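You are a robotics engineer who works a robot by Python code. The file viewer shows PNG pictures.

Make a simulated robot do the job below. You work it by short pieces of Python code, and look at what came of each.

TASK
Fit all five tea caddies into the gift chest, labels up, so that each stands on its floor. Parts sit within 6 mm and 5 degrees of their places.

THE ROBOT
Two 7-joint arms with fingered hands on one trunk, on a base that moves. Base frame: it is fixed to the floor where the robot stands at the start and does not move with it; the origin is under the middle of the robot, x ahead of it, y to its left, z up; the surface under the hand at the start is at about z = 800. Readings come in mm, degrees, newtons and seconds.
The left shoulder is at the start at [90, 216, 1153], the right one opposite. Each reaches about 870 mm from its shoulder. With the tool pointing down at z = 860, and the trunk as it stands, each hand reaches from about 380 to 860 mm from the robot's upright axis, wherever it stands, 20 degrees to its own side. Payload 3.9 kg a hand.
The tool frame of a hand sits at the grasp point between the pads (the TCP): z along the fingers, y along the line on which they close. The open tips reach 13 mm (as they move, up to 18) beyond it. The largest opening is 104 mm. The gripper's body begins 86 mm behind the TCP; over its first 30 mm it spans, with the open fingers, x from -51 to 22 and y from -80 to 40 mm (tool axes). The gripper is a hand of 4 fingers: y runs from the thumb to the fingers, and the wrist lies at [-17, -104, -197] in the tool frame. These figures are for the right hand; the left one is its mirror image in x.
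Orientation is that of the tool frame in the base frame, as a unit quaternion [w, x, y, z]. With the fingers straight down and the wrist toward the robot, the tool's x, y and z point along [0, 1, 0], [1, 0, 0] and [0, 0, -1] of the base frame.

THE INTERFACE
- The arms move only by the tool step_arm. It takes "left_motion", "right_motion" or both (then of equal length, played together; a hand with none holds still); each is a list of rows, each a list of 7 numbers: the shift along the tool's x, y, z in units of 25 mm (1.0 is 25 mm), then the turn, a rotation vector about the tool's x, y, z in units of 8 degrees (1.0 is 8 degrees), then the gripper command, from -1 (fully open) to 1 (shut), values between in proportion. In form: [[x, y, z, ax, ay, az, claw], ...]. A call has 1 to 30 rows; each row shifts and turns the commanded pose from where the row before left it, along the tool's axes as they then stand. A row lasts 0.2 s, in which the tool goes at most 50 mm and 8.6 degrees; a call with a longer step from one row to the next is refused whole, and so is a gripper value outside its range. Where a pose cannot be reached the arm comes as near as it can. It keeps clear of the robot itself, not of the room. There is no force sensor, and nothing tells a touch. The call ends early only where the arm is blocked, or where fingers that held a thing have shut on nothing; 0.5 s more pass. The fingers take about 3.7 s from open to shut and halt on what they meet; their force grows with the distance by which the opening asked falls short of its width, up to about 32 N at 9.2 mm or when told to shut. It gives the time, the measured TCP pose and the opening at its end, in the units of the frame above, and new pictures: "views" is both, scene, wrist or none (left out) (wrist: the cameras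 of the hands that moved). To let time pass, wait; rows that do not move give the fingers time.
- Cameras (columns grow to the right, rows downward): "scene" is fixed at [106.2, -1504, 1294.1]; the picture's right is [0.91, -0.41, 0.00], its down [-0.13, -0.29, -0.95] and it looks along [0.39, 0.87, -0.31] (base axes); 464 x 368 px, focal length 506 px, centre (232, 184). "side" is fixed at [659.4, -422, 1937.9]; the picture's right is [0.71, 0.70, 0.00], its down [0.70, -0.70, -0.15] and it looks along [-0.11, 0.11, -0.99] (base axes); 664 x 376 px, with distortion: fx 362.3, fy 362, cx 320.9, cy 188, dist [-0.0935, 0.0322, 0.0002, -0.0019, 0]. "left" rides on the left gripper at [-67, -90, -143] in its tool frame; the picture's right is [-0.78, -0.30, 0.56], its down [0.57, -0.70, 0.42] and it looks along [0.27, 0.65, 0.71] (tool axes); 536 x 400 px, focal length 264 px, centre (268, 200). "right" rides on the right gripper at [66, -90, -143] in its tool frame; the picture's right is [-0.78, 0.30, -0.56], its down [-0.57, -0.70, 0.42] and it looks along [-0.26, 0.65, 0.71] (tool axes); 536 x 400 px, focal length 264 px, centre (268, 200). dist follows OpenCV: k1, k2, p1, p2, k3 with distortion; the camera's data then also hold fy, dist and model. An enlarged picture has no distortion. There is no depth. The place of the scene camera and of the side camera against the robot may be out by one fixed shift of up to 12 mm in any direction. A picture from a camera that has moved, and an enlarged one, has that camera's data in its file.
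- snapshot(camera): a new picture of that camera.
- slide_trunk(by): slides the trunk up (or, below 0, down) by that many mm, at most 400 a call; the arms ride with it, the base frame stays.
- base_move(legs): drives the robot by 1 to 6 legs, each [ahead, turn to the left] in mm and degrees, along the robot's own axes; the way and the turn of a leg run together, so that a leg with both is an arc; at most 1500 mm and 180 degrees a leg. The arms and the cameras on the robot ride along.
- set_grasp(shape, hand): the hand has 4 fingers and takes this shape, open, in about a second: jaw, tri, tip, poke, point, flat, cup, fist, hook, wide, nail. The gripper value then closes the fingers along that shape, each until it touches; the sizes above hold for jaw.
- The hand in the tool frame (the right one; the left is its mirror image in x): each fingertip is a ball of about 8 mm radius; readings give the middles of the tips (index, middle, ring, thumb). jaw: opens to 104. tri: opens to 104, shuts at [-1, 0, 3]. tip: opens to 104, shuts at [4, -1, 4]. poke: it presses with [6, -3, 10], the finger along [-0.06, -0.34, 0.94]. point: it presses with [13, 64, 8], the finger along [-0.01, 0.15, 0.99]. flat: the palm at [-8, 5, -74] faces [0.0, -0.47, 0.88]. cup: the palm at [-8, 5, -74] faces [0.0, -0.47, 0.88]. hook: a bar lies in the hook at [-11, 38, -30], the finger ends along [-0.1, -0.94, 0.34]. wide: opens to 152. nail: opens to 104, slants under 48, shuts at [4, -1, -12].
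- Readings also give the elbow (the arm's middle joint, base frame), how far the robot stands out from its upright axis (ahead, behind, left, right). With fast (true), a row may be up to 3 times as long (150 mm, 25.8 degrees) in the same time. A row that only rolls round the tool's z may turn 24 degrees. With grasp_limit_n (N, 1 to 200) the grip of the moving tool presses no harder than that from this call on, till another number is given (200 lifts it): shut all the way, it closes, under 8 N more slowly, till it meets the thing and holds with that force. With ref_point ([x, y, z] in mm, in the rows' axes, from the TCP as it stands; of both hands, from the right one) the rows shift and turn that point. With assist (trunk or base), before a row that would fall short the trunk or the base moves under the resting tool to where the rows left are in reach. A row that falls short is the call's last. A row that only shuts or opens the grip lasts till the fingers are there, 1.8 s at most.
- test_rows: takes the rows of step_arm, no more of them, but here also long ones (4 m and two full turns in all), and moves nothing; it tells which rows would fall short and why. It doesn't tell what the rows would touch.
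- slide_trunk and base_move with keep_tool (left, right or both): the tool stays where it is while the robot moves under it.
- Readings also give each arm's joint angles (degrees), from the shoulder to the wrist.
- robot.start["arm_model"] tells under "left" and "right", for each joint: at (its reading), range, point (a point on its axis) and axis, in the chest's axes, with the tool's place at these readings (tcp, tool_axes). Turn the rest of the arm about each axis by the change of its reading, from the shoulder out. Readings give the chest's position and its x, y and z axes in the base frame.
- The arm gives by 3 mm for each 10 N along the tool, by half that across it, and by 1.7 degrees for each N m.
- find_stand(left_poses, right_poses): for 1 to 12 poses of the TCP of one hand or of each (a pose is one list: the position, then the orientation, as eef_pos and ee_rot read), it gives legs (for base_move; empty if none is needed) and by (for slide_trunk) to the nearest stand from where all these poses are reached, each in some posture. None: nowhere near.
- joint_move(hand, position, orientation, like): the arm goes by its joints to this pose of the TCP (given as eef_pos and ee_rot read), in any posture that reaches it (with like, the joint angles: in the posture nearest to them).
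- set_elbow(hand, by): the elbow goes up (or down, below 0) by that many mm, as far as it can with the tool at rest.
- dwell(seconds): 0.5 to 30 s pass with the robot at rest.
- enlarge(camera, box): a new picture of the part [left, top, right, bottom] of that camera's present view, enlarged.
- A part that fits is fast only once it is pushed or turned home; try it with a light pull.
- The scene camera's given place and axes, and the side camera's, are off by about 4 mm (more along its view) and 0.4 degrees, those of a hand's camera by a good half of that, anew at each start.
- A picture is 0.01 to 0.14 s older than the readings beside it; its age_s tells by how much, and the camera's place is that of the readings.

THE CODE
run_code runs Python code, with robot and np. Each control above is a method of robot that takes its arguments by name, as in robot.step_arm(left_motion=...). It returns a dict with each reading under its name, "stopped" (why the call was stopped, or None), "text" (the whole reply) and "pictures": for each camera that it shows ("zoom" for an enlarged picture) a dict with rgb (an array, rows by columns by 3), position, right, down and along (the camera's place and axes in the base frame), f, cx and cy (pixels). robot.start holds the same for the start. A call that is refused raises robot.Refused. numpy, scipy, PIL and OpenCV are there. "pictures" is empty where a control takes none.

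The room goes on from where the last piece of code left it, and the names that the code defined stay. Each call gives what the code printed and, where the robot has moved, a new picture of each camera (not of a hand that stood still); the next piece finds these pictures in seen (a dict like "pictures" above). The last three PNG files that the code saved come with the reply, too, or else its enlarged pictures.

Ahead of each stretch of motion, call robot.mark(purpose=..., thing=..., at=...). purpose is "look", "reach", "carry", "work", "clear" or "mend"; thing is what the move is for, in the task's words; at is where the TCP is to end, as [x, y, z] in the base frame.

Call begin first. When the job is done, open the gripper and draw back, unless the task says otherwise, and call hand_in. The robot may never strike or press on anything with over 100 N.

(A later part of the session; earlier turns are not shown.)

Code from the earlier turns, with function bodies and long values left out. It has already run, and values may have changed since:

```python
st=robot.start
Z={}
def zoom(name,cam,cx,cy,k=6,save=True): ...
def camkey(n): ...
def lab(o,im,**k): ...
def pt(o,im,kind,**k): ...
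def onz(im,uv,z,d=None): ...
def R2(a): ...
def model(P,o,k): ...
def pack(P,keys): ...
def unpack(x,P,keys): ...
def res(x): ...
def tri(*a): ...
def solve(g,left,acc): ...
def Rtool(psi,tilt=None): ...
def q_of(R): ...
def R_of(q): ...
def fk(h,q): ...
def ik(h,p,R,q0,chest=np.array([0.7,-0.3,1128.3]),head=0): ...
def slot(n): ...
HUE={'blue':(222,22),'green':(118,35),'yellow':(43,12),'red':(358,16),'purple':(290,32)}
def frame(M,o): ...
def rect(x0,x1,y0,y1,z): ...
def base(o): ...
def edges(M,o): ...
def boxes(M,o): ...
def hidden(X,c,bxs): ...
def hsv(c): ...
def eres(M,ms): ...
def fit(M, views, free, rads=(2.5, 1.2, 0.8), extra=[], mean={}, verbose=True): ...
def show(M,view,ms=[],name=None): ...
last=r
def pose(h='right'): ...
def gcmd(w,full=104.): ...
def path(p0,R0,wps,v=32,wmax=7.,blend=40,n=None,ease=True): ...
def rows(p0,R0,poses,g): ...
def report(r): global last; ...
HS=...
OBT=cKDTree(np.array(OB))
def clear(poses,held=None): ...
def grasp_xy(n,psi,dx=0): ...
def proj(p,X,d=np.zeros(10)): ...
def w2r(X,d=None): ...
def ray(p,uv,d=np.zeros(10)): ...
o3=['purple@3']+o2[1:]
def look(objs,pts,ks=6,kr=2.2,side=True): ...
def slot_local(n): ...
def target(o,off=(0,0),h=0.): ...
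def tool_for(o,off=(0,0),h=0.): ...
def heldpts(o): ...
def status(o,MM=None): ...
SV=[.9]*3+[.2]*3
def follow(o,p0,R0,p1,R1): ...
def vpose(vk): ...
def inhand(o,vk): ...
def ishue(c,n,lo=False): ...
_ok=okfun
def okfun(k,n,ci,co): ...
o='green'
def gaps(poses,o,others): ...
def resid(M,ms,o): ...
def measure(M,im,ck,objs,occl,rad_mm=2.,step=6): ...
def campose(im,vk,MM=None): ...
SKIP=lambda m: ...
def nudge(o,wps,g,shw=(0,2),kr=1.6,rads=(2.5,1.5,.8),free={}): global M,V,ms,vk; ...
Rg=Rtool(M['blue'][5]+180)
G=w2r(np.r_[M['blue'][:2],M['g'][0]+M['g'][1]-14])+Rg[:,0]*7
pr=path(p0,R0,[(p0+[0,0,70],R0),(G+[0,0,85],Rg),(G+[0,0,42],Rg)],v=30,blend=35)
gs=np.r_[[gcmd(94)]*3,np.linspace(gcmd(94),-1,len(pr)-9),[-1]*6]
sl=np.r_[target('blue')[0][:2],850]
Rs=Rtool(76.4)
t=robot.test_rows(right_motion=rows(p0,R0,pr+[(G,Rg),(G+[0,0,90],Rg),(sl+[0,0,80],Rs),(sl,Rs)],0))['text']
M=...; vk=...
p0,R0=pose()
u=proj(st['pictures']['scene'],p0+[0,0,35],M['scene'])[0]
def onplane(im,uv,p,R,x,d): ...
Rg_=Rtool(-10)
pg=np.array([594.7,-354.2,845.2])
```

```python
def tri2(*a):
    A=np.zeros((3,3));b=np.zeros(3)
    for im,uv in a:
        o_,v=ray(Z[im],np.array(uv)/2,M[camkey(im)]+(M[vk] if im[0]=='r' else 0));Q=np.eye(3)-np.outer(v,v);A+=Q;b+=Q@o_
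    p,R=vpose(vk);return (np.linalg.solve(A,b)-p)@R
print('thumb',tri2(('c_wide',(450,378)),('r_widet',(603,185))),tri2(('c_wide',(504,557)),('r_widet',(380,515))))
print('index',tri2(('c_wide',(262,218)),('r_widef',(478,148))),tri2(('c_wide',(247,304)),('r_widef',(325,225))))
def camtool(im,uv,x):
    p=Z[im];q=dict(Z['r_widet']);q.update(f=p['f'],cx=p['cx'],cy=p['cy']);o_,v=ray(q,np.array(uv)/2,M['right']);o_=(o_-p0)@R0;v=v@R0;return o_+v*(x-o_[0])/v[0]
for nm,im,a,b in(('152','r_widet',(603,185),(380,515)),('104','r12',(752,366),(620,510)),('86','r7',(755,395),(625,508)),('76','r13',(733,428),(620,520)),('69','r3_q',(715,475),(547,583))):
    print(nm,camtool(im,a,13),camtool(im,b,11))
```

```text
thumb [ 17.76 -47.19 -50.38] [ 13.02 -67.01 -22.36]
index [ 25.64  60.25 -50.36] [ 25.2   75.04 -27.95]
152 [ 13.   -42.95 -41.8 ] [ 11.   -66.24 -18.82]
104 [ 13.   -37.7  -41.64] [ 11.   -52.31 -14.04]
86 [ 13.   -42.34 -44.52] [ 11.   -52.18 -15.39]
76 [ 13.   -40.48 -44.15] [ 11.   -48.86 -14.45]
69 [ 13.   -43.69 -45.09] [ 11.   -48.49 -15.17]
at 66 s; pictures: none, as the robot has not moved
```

```python
gw=lambda w:gcmd(w,152.)
o='blue';p0,R0=vpose(vk);Rg=Rtool(M[o][5]+90+.7);G=w2r(np.r_[M[o][:2],M['g'][0]+M['g'][1]-10.5])+Rg[:,0]*18+Rg[:,1]*-.7
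pr=path(p0,R0,[(G+[0,0,33],Rg)],v=30,wmax=8.)
ws=np.maximum(84,152-np.maximum(0,np.arange(len(pr)))*5.6)
def clear_w(poses,ws):
    out=[]
    for (p,R),w in zip(poses,ws):
        c=np.array([h[0] for h in HS],float);r=np.array([h[1] for h in HS]);k=np.clip(1+c[:,2]/80,0,1);c[:,1]+=np.sign(c[:,1])*(w-104)/2*k;c[:,2]-=max(0,w-104)/3*k
        out.append((OBT.query(c@R.T+p)[0]-r).min())
    return np.array(out).round()
print(len(pr),clear_w(pr,ws),clear_w([(G,Rg)],[84]))
if clear_w(pr,ws).min()>15:
    robot.mark(purpose='reach',thing='EARL GREY tea caddy',at=[float(v) for v in G])
    report(robot.step_arm(right_motion=rows(p0,R0,pr,gw(84))));print(G)
    V,vk=look(o3,[frame(M,o)[0]+[0,0,50]],ks=5,kr=1.4,side=False)
    M,ms=fit(M,V,{o:[5,5,0,0,0,5],vk:SV},rads=(3,1.5,.8));inhand(o,vk)
    for v in V: show(M,v,ms)
```

```text
14 [69. 61. 51. 43. 36. 30. 26. 23. 22. 23. 25. 29. 32. 34.] [17.]
stopped None t 68.8 pos [ 570.2 -485.5  875.7] psi -6.97 z axis [0.02 0.32] w 83.0
 tips [[11.1, 48.8, 3.8], [-11.1, 49.8, 4.0], [-34.2, 50.2, -0.1], [0.8, -51.1, 3.4]] q [-24.3, 47.8, -1.7, 129.2, 24.1, -61.3, 34.0] elbow [121.8, -547.5, 1053.8] chest [131.1, -116.1, 1237.5]
[ 570.81 -486.24  842.6 ]
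points 241 median abs 0.069
blue [ 569.22 -503.78    0.      0.      0.    -97.74] +- [0.08 0.2  0.12]
v20 [ 0.59 -0.22  0.27  0.14 -0.1  -0.08  0.    0.    0.    0.  ] +- [0.54 0.45 0.5  0.12 0.15 0.09]
top centre in tool [-18.02   1.08  22.77] up [ 0.27 -0.05] yaw -179.41
at 69 s; pictures: scene, right, side, o_c20_0.png, o_r20.png
```

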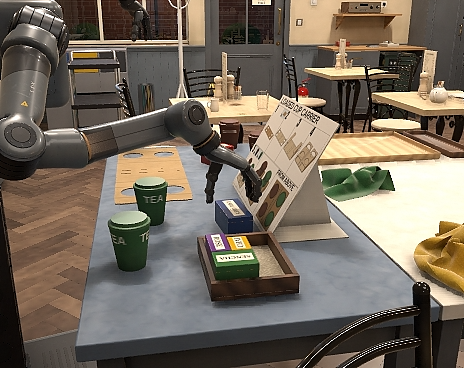

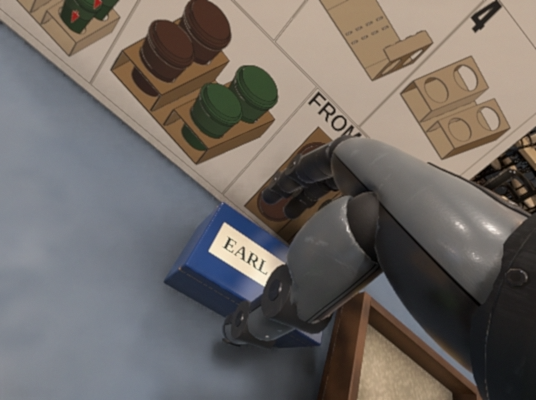

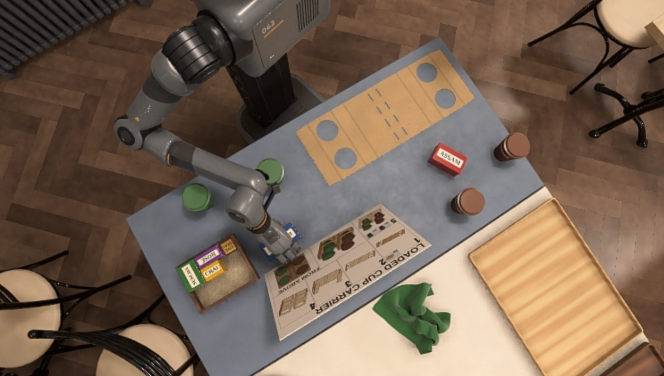

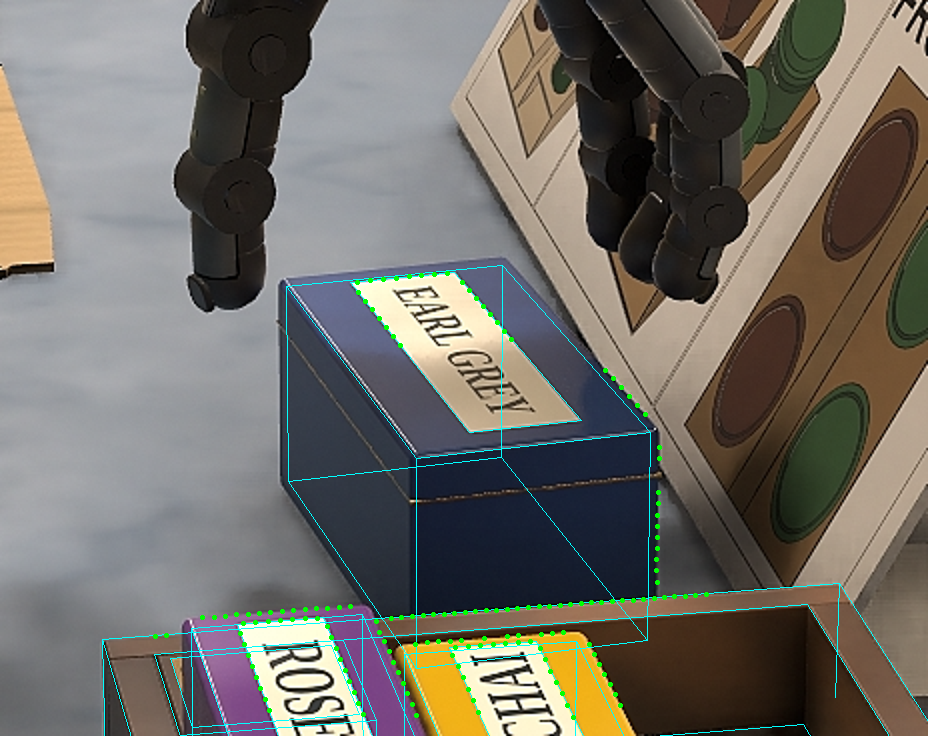

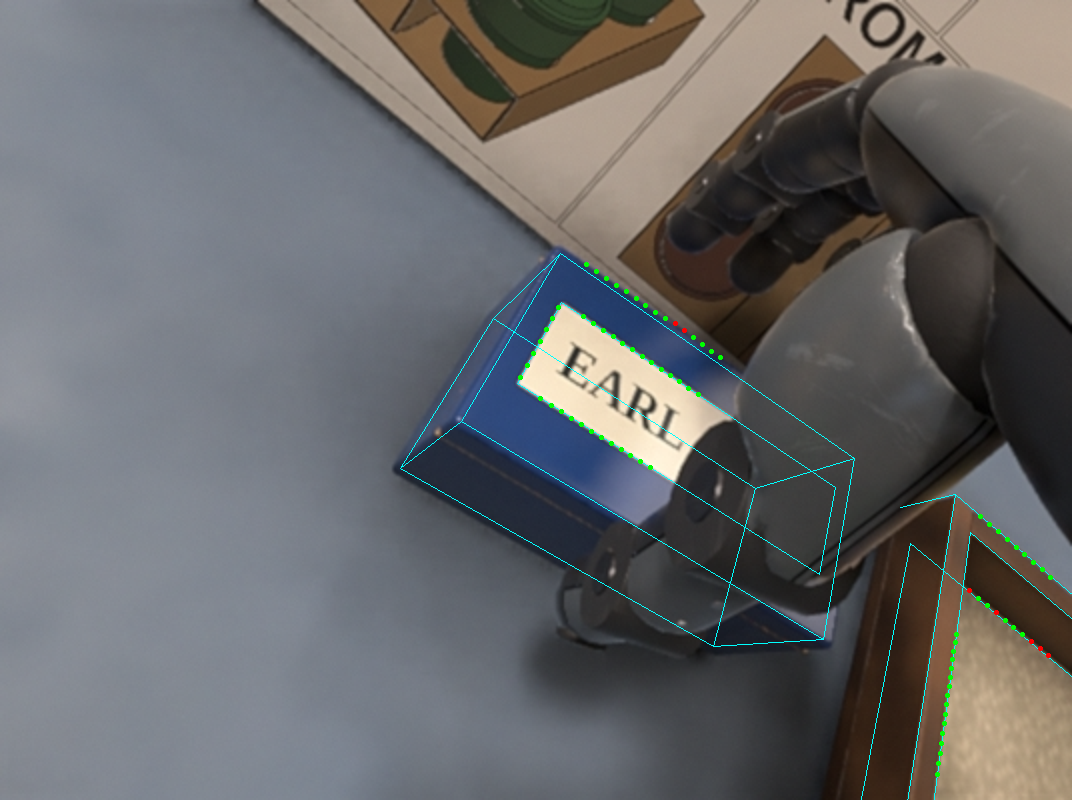

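```python
HUE['blue']=(228,30)
p0,R0=vpose(vk);G=w2r(np.r_[M[o][:2],M['g'][0]+M['g'][1]-10.])+Rg[:,0]*18+Rg[:,1]*-.7
pr=path(p0,R0,[(G,Rg)],v=16)
report(robot.step_arm(right_motion=rows(p0,R0,pr,gw(80))+[[0]*6+[gw(47)]]*2,grasp_limit_n=24));print(p0,G)
V,vk=look(o3,[frame(M,o)[0]+[0,0,40]],ks=5,kr=1.4,side=False)
M,ms=fit(M,V,{o:[5,5,1,2,2,5],vk:SV},rads=(3,1.5,.8))
for v in V: show(M,v,ms)
inhand(o,vk)
```

```text
stopped None t 71.6 pos [ 571.1 -484.7  842.2] psi -6.81 z axis [-0.25 -0.07] w 50.2
 tips [[10.1, 34.6, 4.1], [-10.6, 35.0, 3.9], [-33.4, 35.1, -0.3], [0.0, -34.2, 3.0]] q [-23.5, 45.6, -5.5, 124.7, 20.2, -57.8, 33.6] elbow [119.4, -541.4, 1043.7] chest [131.2, -116.1, 1237.4]
[ 570.32 -486.35  875.95] [ 570.69 -486.31  843.1 ]
points 264 median abs 0.056
blue [ 568.96 -504.07    0.2    -0.06   -0.25  -98.34] +- [0.25 0.24 0.11 0.09 0.29 0.16]
v21 [ 0.81 -0.12 -0.22 -0.03 -0.16  0.21  0.    0.    0.    0.  ] +- [0.56 0.51 0.44 0.14 0.15 0.1 ]
top centre in tool [-19.07  -0.59  -9.96] up [-0.31 -0.44] yaw -178.37
at 72 s; pictures: scene, right, side, o_c21_0.png, o_r21.png
```

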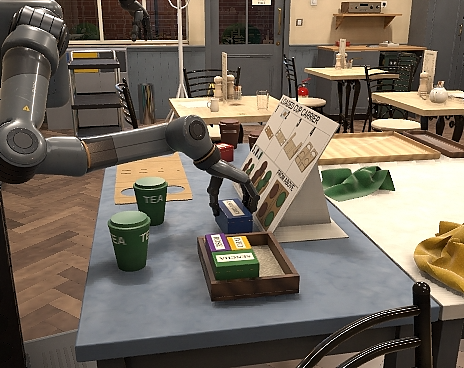

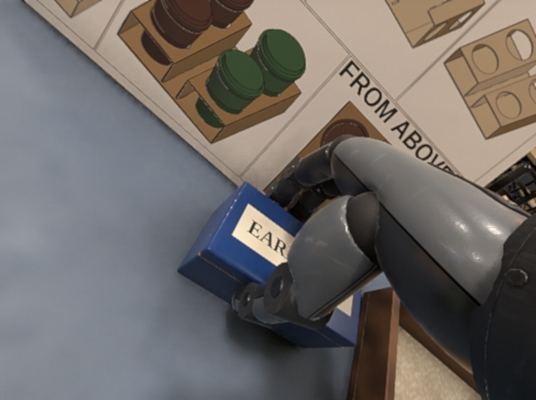

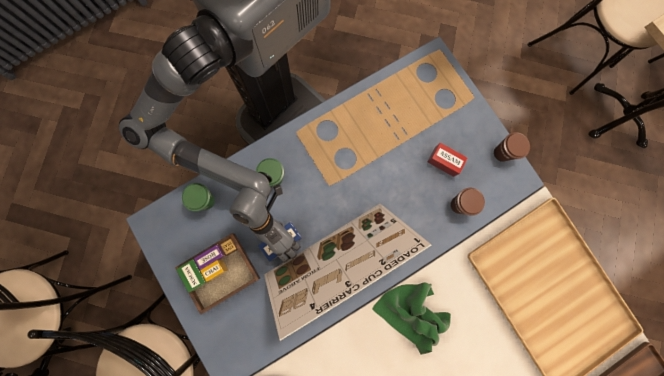

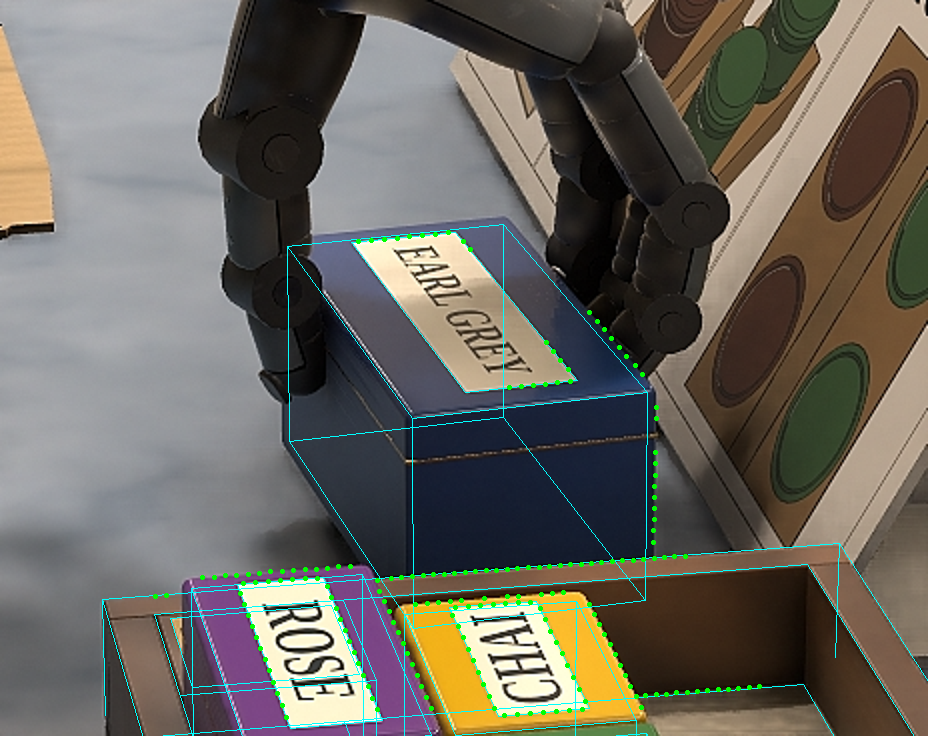

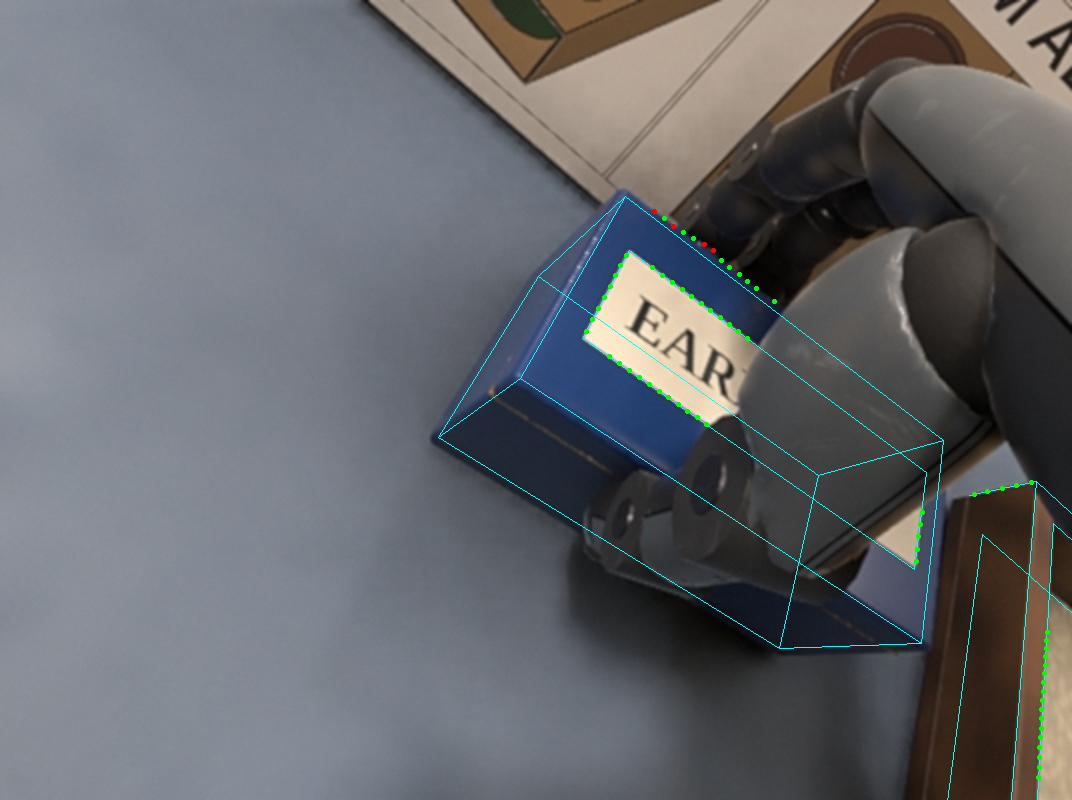

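```python
def okfun(k,n,ci,co):
    if k=='lab':
        h=ishue(co,n,True)
        if n=='blue': h=h|(co[:,2]>co[:,1]*1.08)
        return h&(hsv(ci)[:,1]<.42)&(ci[:,1]>co[:,1]+20 if n in('blue','red') else ci.min(1)>co.min(1)+20)&(ci[:,1]>ci[:,2]+2)&(ci[:,0]>ci[:,1]*.97)&(ci[:,0]<ci[:,1]*1.26)
    return _ok(k,n,ci,co)
p0,R0=pose();p1,R1=tool_for(o,(8,55),42);zc=p0[2]+68
pr=path(p0,R0,[((p0[0],p0[1],zc),R0),((p1[0]+8,p1[1]+22,zc),R1),(p1,R1)],v=24,blend=25)
gp=gaps(pr,o,[b for b in o3 if b!=o]);print(len(pr),clear(pr,heldpts(o)),gp)
rr=rows(p0,R0,pr+[pr[-1]],gw(47));t=robot.test_rows(right_motion=rr)['text'];print(t)
if 'short' not in t and gp.min()>7:
    robot.mark(purpose='carry',thing='EARL GREY tea caddy',at=[float(v) for v in tool_for(o,(0,55))[0]])
    report(robot.step_arm(right_motion=rr));print(p1);follow(o,p0,R0,p1,R1)
    V,vk=look(o3,[frame(M,o)[0]+[0,0,15]],ks=4.5,kr=1.4)
    M,ms=fit(M,V,{o:[5,5,5,3,3,3],vk:SV},rads=(5,2.5,1.2,.8));status(o);inhand(o,vk)
    for v in V: show(M,v,ms)
```

```text
13 [13. 20. 32. 38. 37. 33. 29. 25. 22. 21. 31. 37. 41.] [51. 51. 52. 50. 38. 29. 29. 26.  7. 10. 13. 12. 10.]
every row is in reach
right fingertips at the last pose, as now bent (base frame): [[594.0, -673.0, 892.0], [589.0, -693.0, 892.0], [585.0, -715.0, 896.0], [524.0, -668.0, 893.0]]
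at 72 s; pictures: scene, side
```

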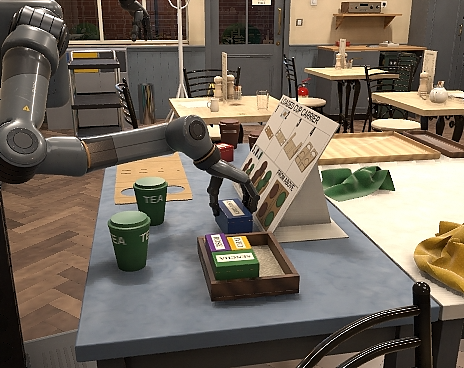

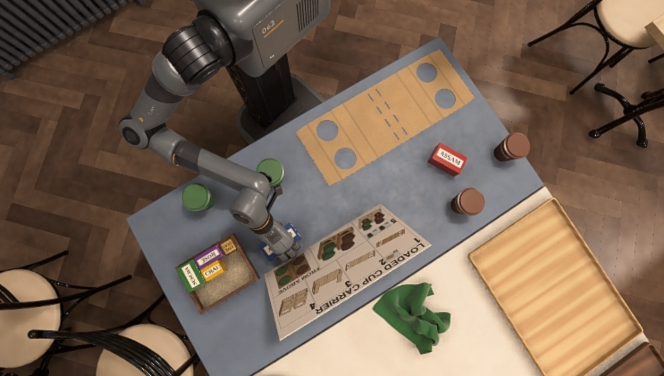

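```python
zc=p0[2]+84
pr=path(p0,R0,[((p0[0],p0[1],zc),R0),((p1[0]+5,p1[1]+10,zc),R1),(p1,R1)],v=24,blend=25)
gp=gaps(pr,o,[b for b in o3 if b!=o]);print(len(pr),clear(pr,heldpts(o)),gp)
rr=rows(p0,R0,pr+[pr[-1]],gw(47))
if gp.min()>7:
    robot.mark(purpose='carry',thing='EARL GREY tea caddy',at=[float(v) for v in tool_for(o,(0,55))[0]])
    report(robot.step_arm(right_motion=rr));print(p1);follow(o,p0,R0,p1,R1)
    V,vk=look(o3,[frame(M,o)[0]+[0,0,15]],ks=4.5,kr=1.4)
    M,ms=fit(M,V,{o:[5,5,5,3,3,3],vk:SV},rads=(5,2.5,1.2,.8));status(o);inhand(o,vk)
    for v in V: show(M,v,ms)
```

```text
15 [12. 20. 31. 42. 47. 45. 42. 38. 34. 32. 30. 39. 41. 41. 41.] [51. 51. 52. 58. 59. 50. 45. 45. 32. 20. 20. 21. 15. 11. 10.]
stopped None t 75.1 pos [ 556.8 -675.4  893.8] psi -12.18 z axis [-0.5  -0.11] w 51.8
 tips [[10.1, 34.6, 4.1], [-10.6, 35.0, 3.9], [-32.5, 33.4, 0.6], [-0.5, -35.2, 2.6]] q [-27.3, 53.4, 20.0, 111.0, 50.0, -56.1, 12.7] elbow [115.5, -572.1, 1088.5] chest [131.2, -116.5, 1237.8]
[ 558.22 -674.09  895.01]
points 707 median abs 0.097
blue [ 553.31 -693.08   51.73    1.65   -0.   -103.84] +- [0.17 0.11 0.06 0.08 0.19 0.09]
v22 [ 1.24 -0.17  0.74  0.09 -0.06 -0.05  0.    0.    0.    0.  ] +- [0.25 0.33 0.23 0.1  0.07 0.05]
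blue off [ 7.34 54.87] h 40.73 yaw -0.28 lean [ 0.38 -1.6 ] x [17.6  76.96] y [-34.12  83.94]
top centre in tool [-18.75  -0.05 -10.68] up [-1.86 -0.14] yaw -178.46
at 75 s; pictures: scene, right, side, o_c22_0.png, o_s22_0.png, o_r22.png
```

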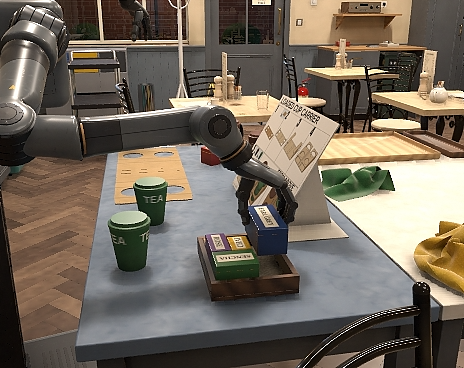

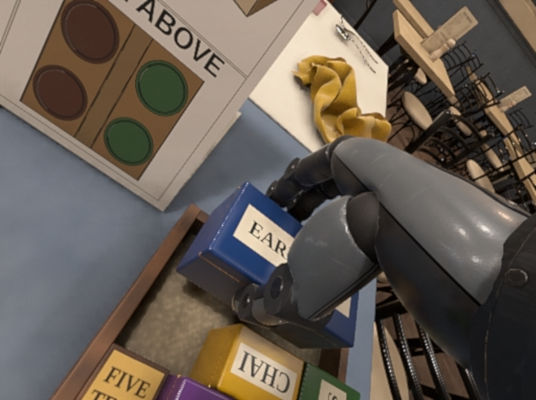

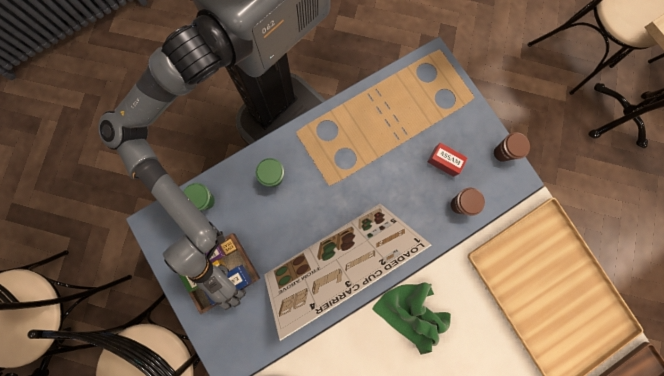

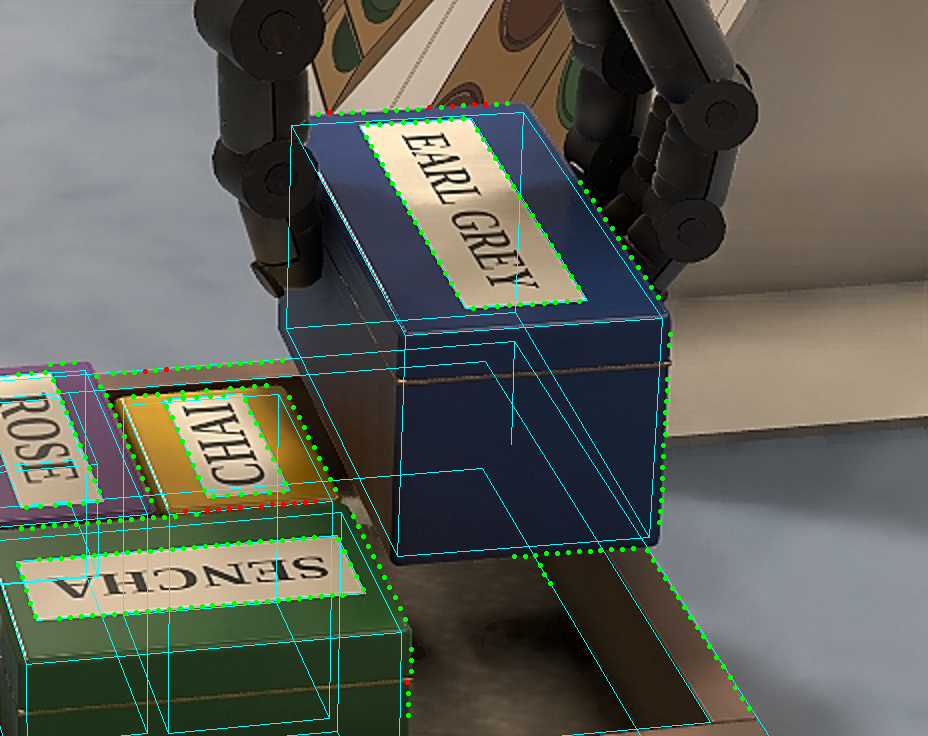

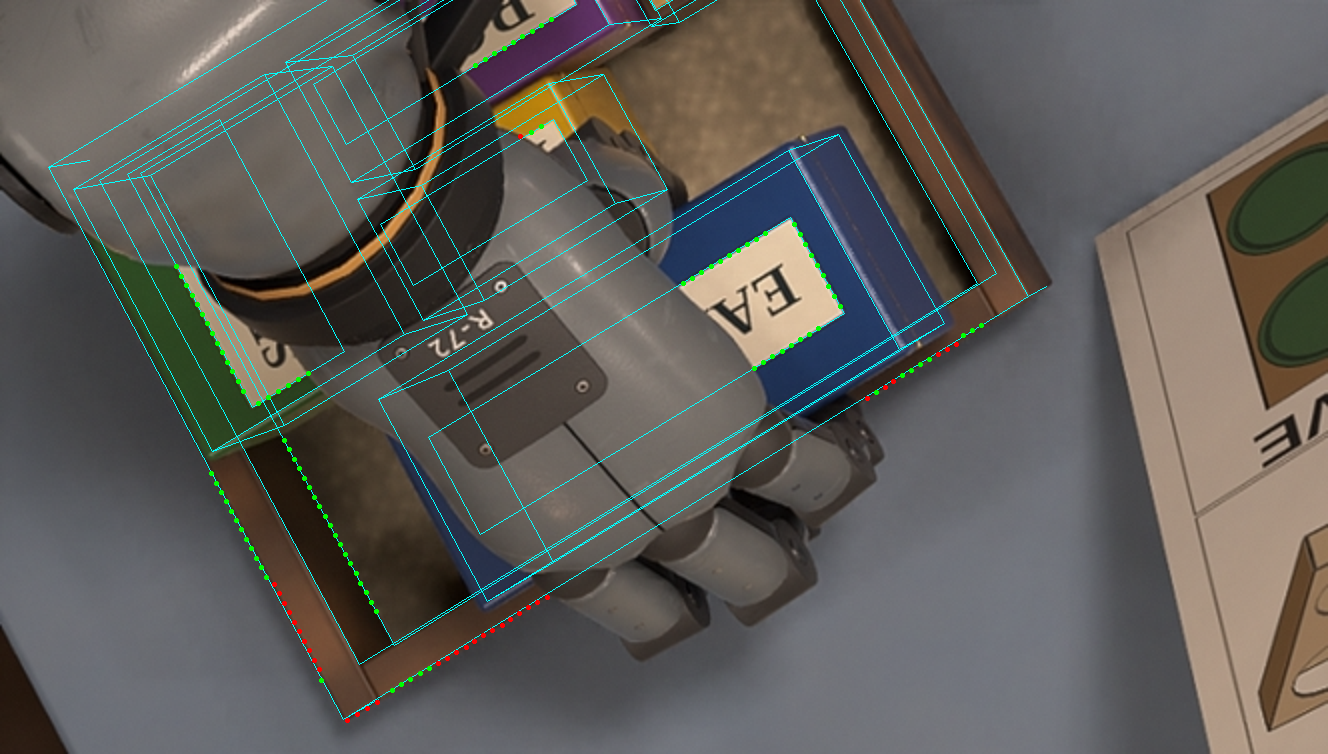

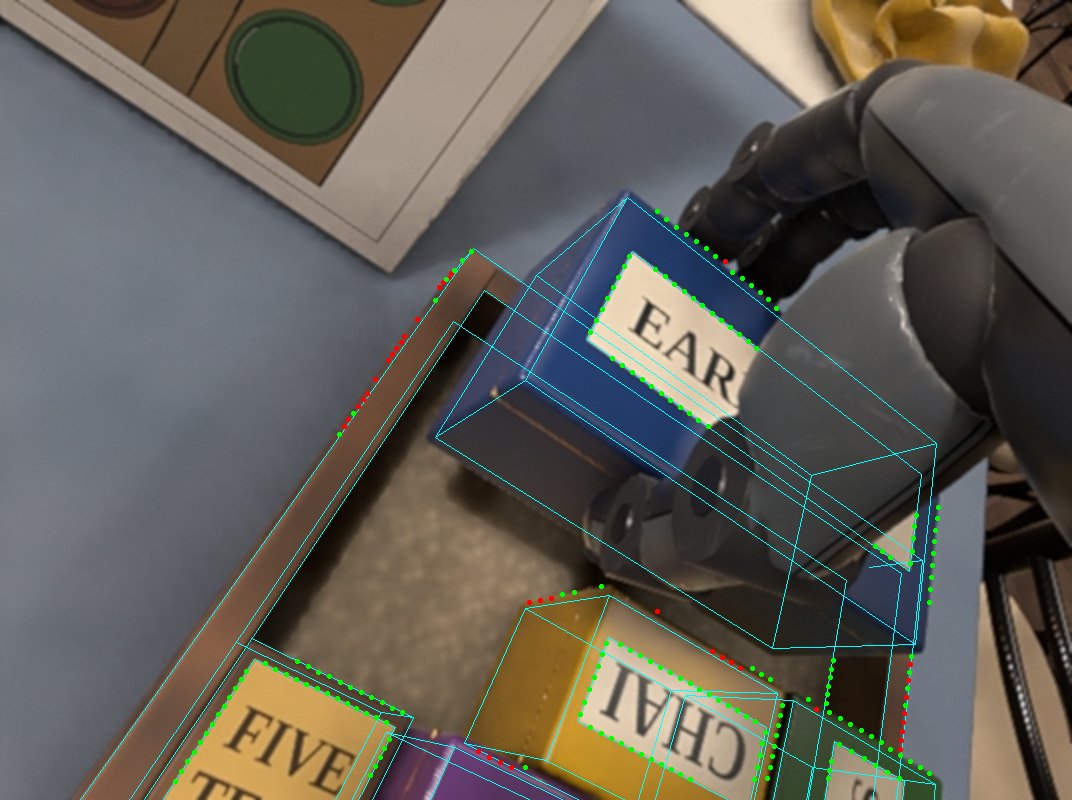

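```python
nudge(o,[((3,55.3),37),((-.2,55.7),33)],gw(47),kr=1.4,shw=(0,))
```

```text
stopped None t 75.8 pos [ 551.2 -670.   886.6] psi -11.93 z axis [-0.24 -1.52] w 51.8
 tips [[10.1, 34.6, 4.1], [-10.6, 35.0, 3.9], [-32.5, 33.4, 0.6], [-0.5, -35.2, 2.6]] q [-28.9, 52.0, 19.2, 112.5, 46.9, -54.8, 13.1] elbow [107.0, -565.3, 1084.5] chest [131.4, -116.5, 1237.8]
aim [ 549.57 -671.55  885.53]
points 684 median abs 0.1
blue [ 547.19 -689.75   44.81    0.2    -0.25 -103.35] +- [0.18 0.1  0.06 0.08 0.2  0.09]
v23 [ 0.58 -1.17  0.53  0.   -0.04 -0.17  0.    0.    0.    0.  ] +- [0.28 0.35 0.23 0.11 0.08 0.05]
blue off [ 0.62 56.67] h 33.81 yaw 0.21 lean [-0.2  -0.25] x [10.96 70.15] y [-32.31  85.73]
top centre in tool [-21.22  -1.16 -10.32] up [-1.7  -0.06] yaw -178.71
at 76 s; pictures: scene, right, side, o_c23_0.png
```

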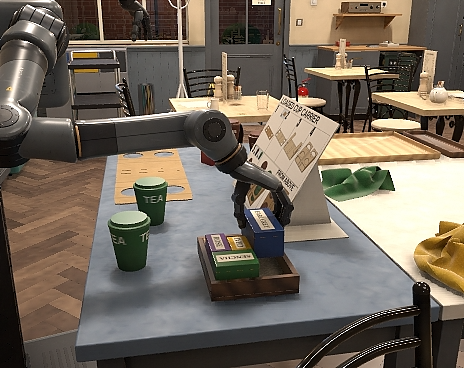

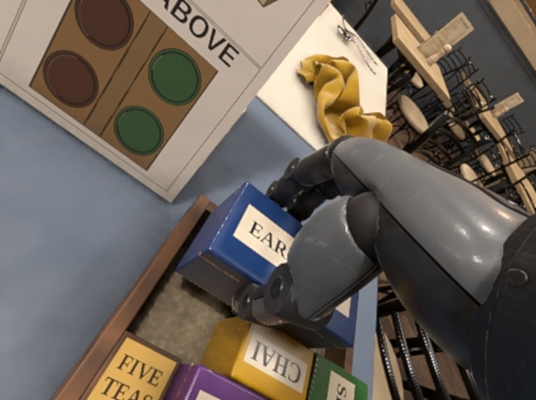

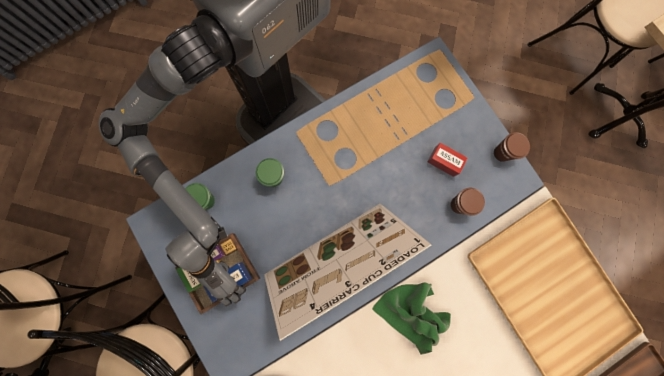

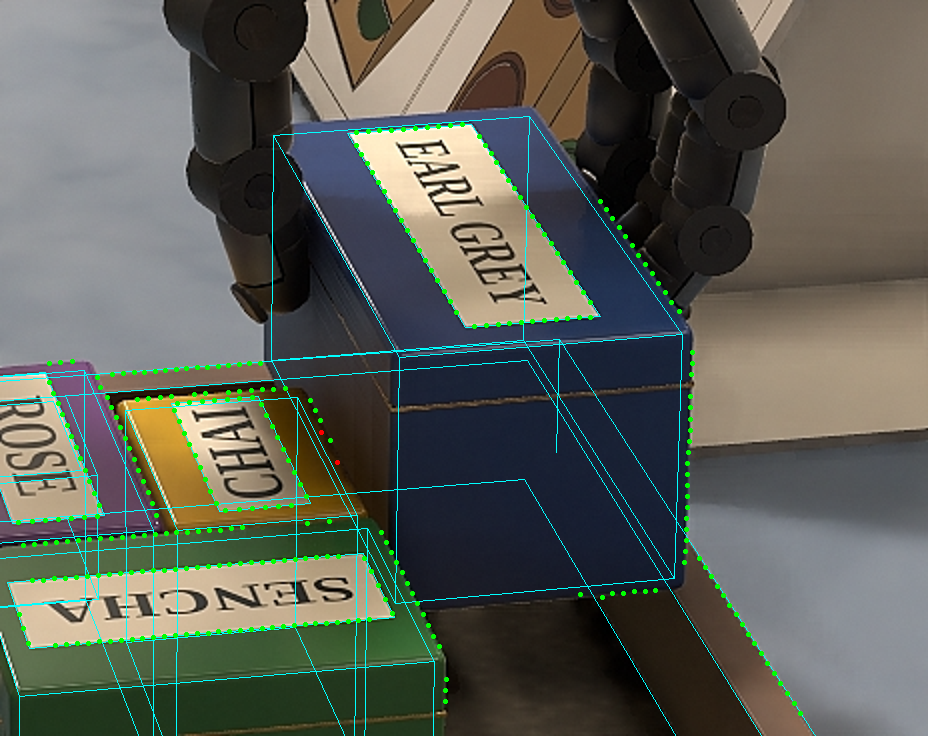

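```python
nudge(o,[((-.7,56.3),31),((-.7,56.2),27),((-.7,56),21),((-.6,56),14),((-.5,56),7),((-.3,56),2.5),((-.3,56),-.5)],gw(47),kr=1.4,shw=(0,2),free={'yellow':[1,1,0,0,0,1]})
```

```text
stopped None t 77.5 pos [ 549.3 -671.1  852.6] psi -12.02 z axis [-0.53 -1.9 ] w 51.8
 tips [[10.1, 34.6, 4.1], [-10.6, 35.0, 3.9], [-32.5, 33.4, 0.6], [-0.5, -35.2, 2.6]] q [-27.8, 50.0, 15.5, 109.2, 43.9, -51.4, 12.2] elbow [107.9, -559.5, 1074.8] chest [131.2, -116.5, 1237.8]
aim [ 550.42 -670.3   852.2 ]
points 751 median abs 0.076
blue [ 544.96 -690.66   11.32   -0.17   -0.18 -103.52] +- [0.21 0.1  0.06 0.09 0.23 0.09]
v24 [ 0.59  1.62  0.72 -0.11 -0.14 -0.13  0.    0.    0.    0.  ] +- [0.24 0.28 0.18 0.09 0.07 0.05]
yellow [ 490.49 -704.     11.      0.      0.     76.36] +- [0.05 0.09 0.19]
blue off [-1.35 55.26] h 0.32 yaw 0.04 lean [-0.21  0.12] x [ 9.17 68.01] y [-33.62  84.24]
top centre in tool [-19.1   -0.09 -11.69] up [-1.82 -0.12] yaw -178.58
yellow off [-1.24 -0.43] h -0.00 yaw -0.08 lean [0. 0.] x [-30.58   8.13] y [-29.85  28.99]
at 78 s; pictures: scene, right, side, o_c24_0.png, o_r24.png
```

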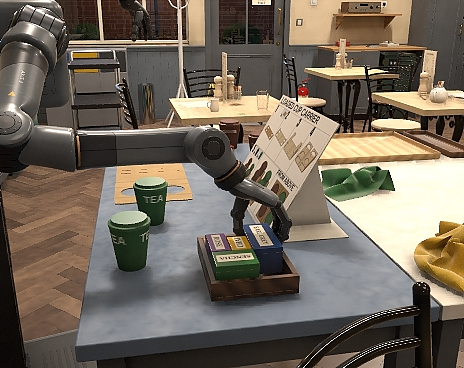

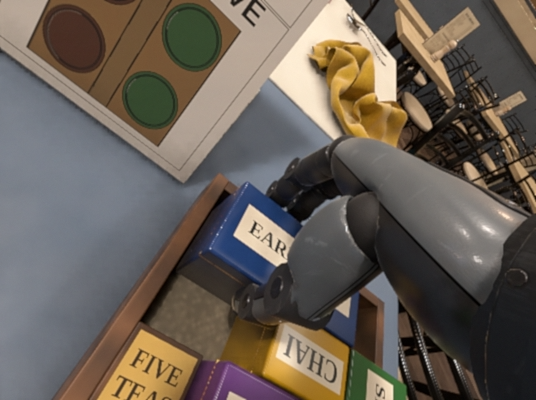

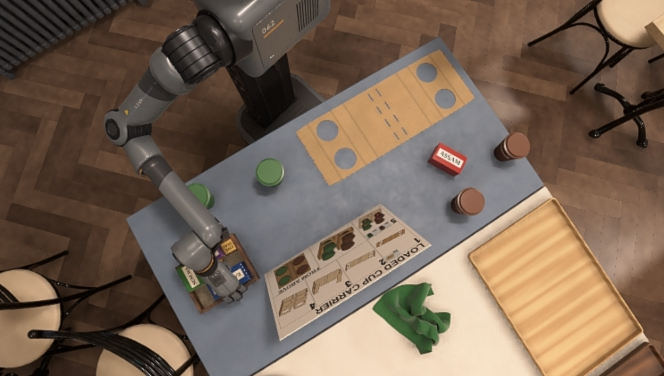

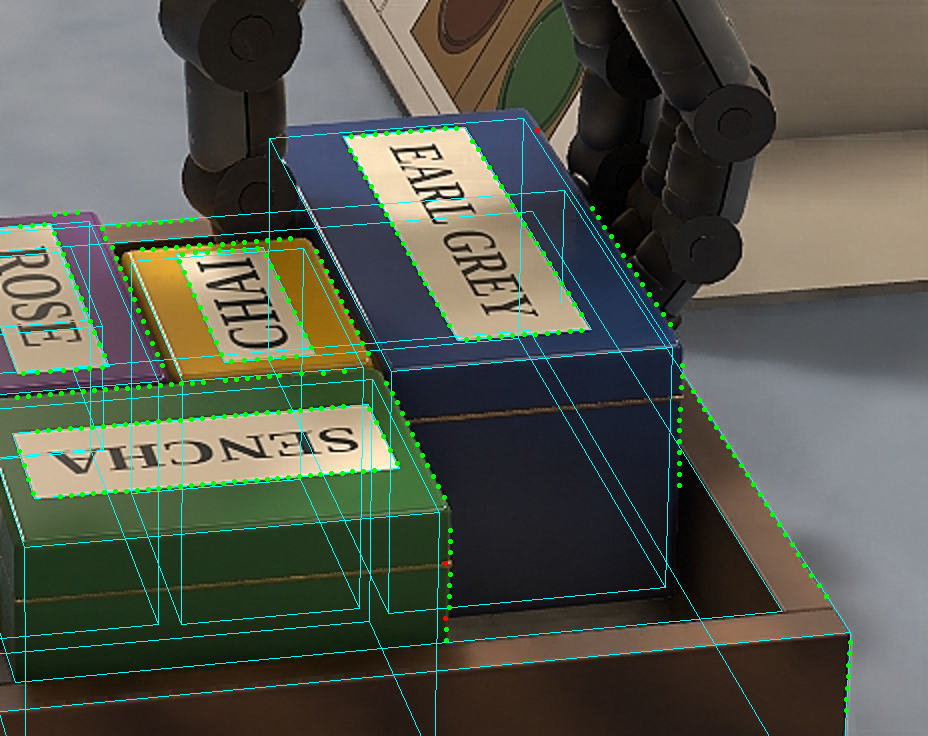

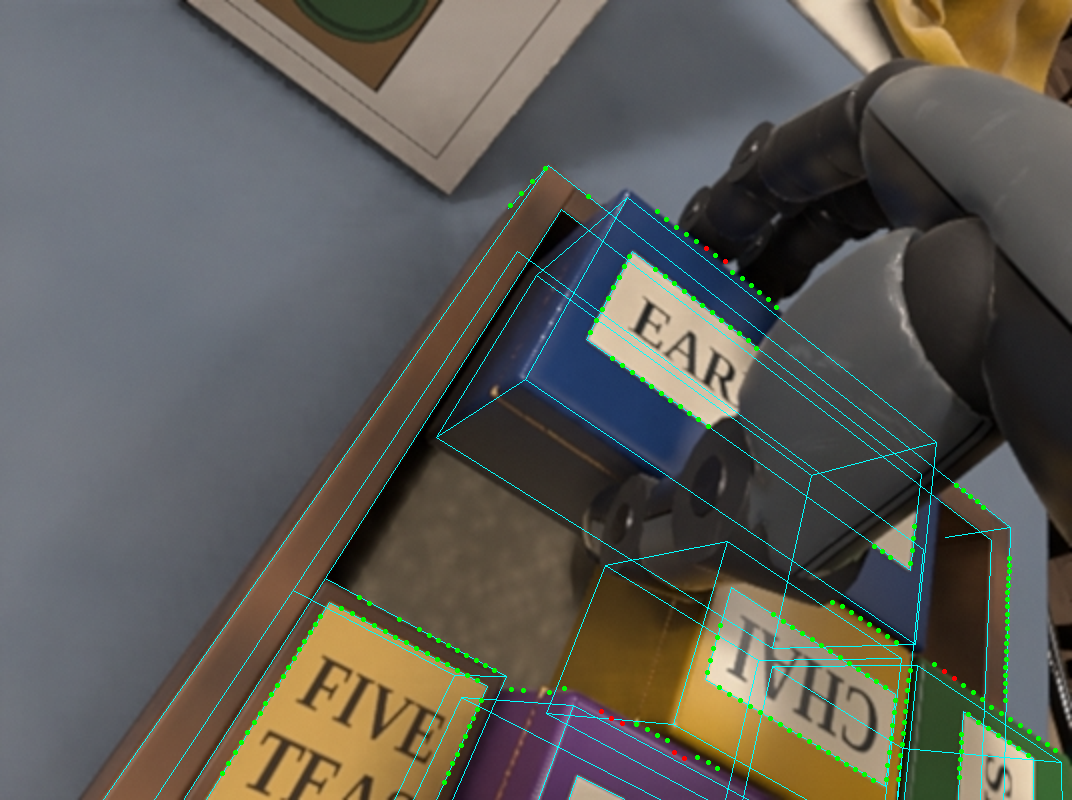

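```python
tc,Rc=frame(M,'chest');ZT=M['dchest'][4]+M['g'][1]
p0,R0=vpose(vk);p1=p0+Rc@np.array([1.2,0,-.4])
robot.mark(purpose='clear',thing='EARL GREY tea caddy',at=[float(v) for v in p1])
report(robot.step_arm(right_motion=rows(p0,R0,[(p1,R0)],gw(47))+[[0]*6+[gw(76)]]))
ring=np.array(last['right_fingertips'][2]);print('ring now',(p1+R0@ring-tc)@Rc,ZT)
def ring_at(x,y,dz): return w2r(tc+Rc@np.array([x,y,ZT+dz]))-R0@ring
x0=((p1+R0@ring-tc)@Rc)[0]
pa=path(p1,R0,[(ring_at(x0,30,-4),R0),(ring_at(x0,101,-3),R0),(ring_at(40,101,-8),R0)],v=22,blend=14)
print(clear_w(pa,[76]*len(pa)))
robot.mark(purpose='reach',thing='EARL GREY tea caddy',at=[float(v) for v in pa[-1][0]])
report(robot.step_arm(right_motion=rows(p1,R0,pa+[pa[-1]],gw(76))))
M[o][2:5]=[M['dchest'][4],0,0];M[o][:2]+=(Rc@[1.2,0,0])[:2]
V,vk=look(o3,[frame(M,o)[0]+[0,20,35]],ks=4.5,kr=1.4)
M,ms=fit(M,V,{o:[3,3,1,0,0,2],vk:SV},rads=(3,1.5,.8));status(o)
def tips(vk):
    p,R=vpose(vk);T=(np.array(last['right_fingertips'])@R.T+p-(w2r(tc)-tc)-tc)@Rc;T[:,2]-=ZT;print('tips in chest, z from caddy tops\n',T);return T
tips(vk)
for v in V: show(M,v,ms)
```

```text
stopped None t 78.9 pos [ 549.7 -672.6  854.6] psi -11.93 z axis [-0.38 -2.08] w 77.7
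 tips [[11.3, 45.5, 3.8], [-11.6, 45.6, 3.8], [-33.2, 44.5, 1.4], [-0.1, -47.0, 3.1]] q [-27.5, 50.0, 15.4, 109.0, 43.8, -51.3, 12.2] elbow [108.9, -562.3, 1073.4] chest [131.1, -116.2, 1237.8]
ring now [84.71 11.56 53.36] 65.98279729309452
[47. 37. 21. 11. 11. 16. 31. 42. 47.]
stopped None t 81.0 pos [ 527.4 -574.1  857.8] psi -11.93 z axis [-0.38 -2.08] w 77.8
 tips [[11.3, 45.5, 3.8], [-11.6, 45.6, 3.8], [-33.2, 44.5, 1.4], [-0.1, -47.0, 3.1]] q [-33.5, 43.7, 9.6, 125.1, 27.9, -55.9, 24.7] elbow [74.7, -530.9, 1058.7] chest [131.0, -116.1, 1237.2]
points 822 median abs 0.078
blue [ 545.8  -690.9    10.95    0.      0.   -103.26] +- [0.05 0.06 0.06 0.09]
v25 [-0.04  0.35  0.25  0.03 -0.11 -0.13  0.    0.    0.    0.  ] +- [0.45 0.5  0.37 0.13 0.12 0.09]
blue off [-0.47 55.22] h -0.05 yaw 0.30 lean [0. 0.] x [ 9.78 69.16] y [-33.8   84.33]
tips in chest, z from caddy tops
 [[ 39.16 146.84 -10.63]
 [ 39.85 123.96  -9.78]
 [ 39.3  102.44  -6.59]
 [-53.02 133.08  -9.73]]
at 81 s; pictures: scene, right, side, o_c25_0.png, o_s25_0.png, o_r25.png
```

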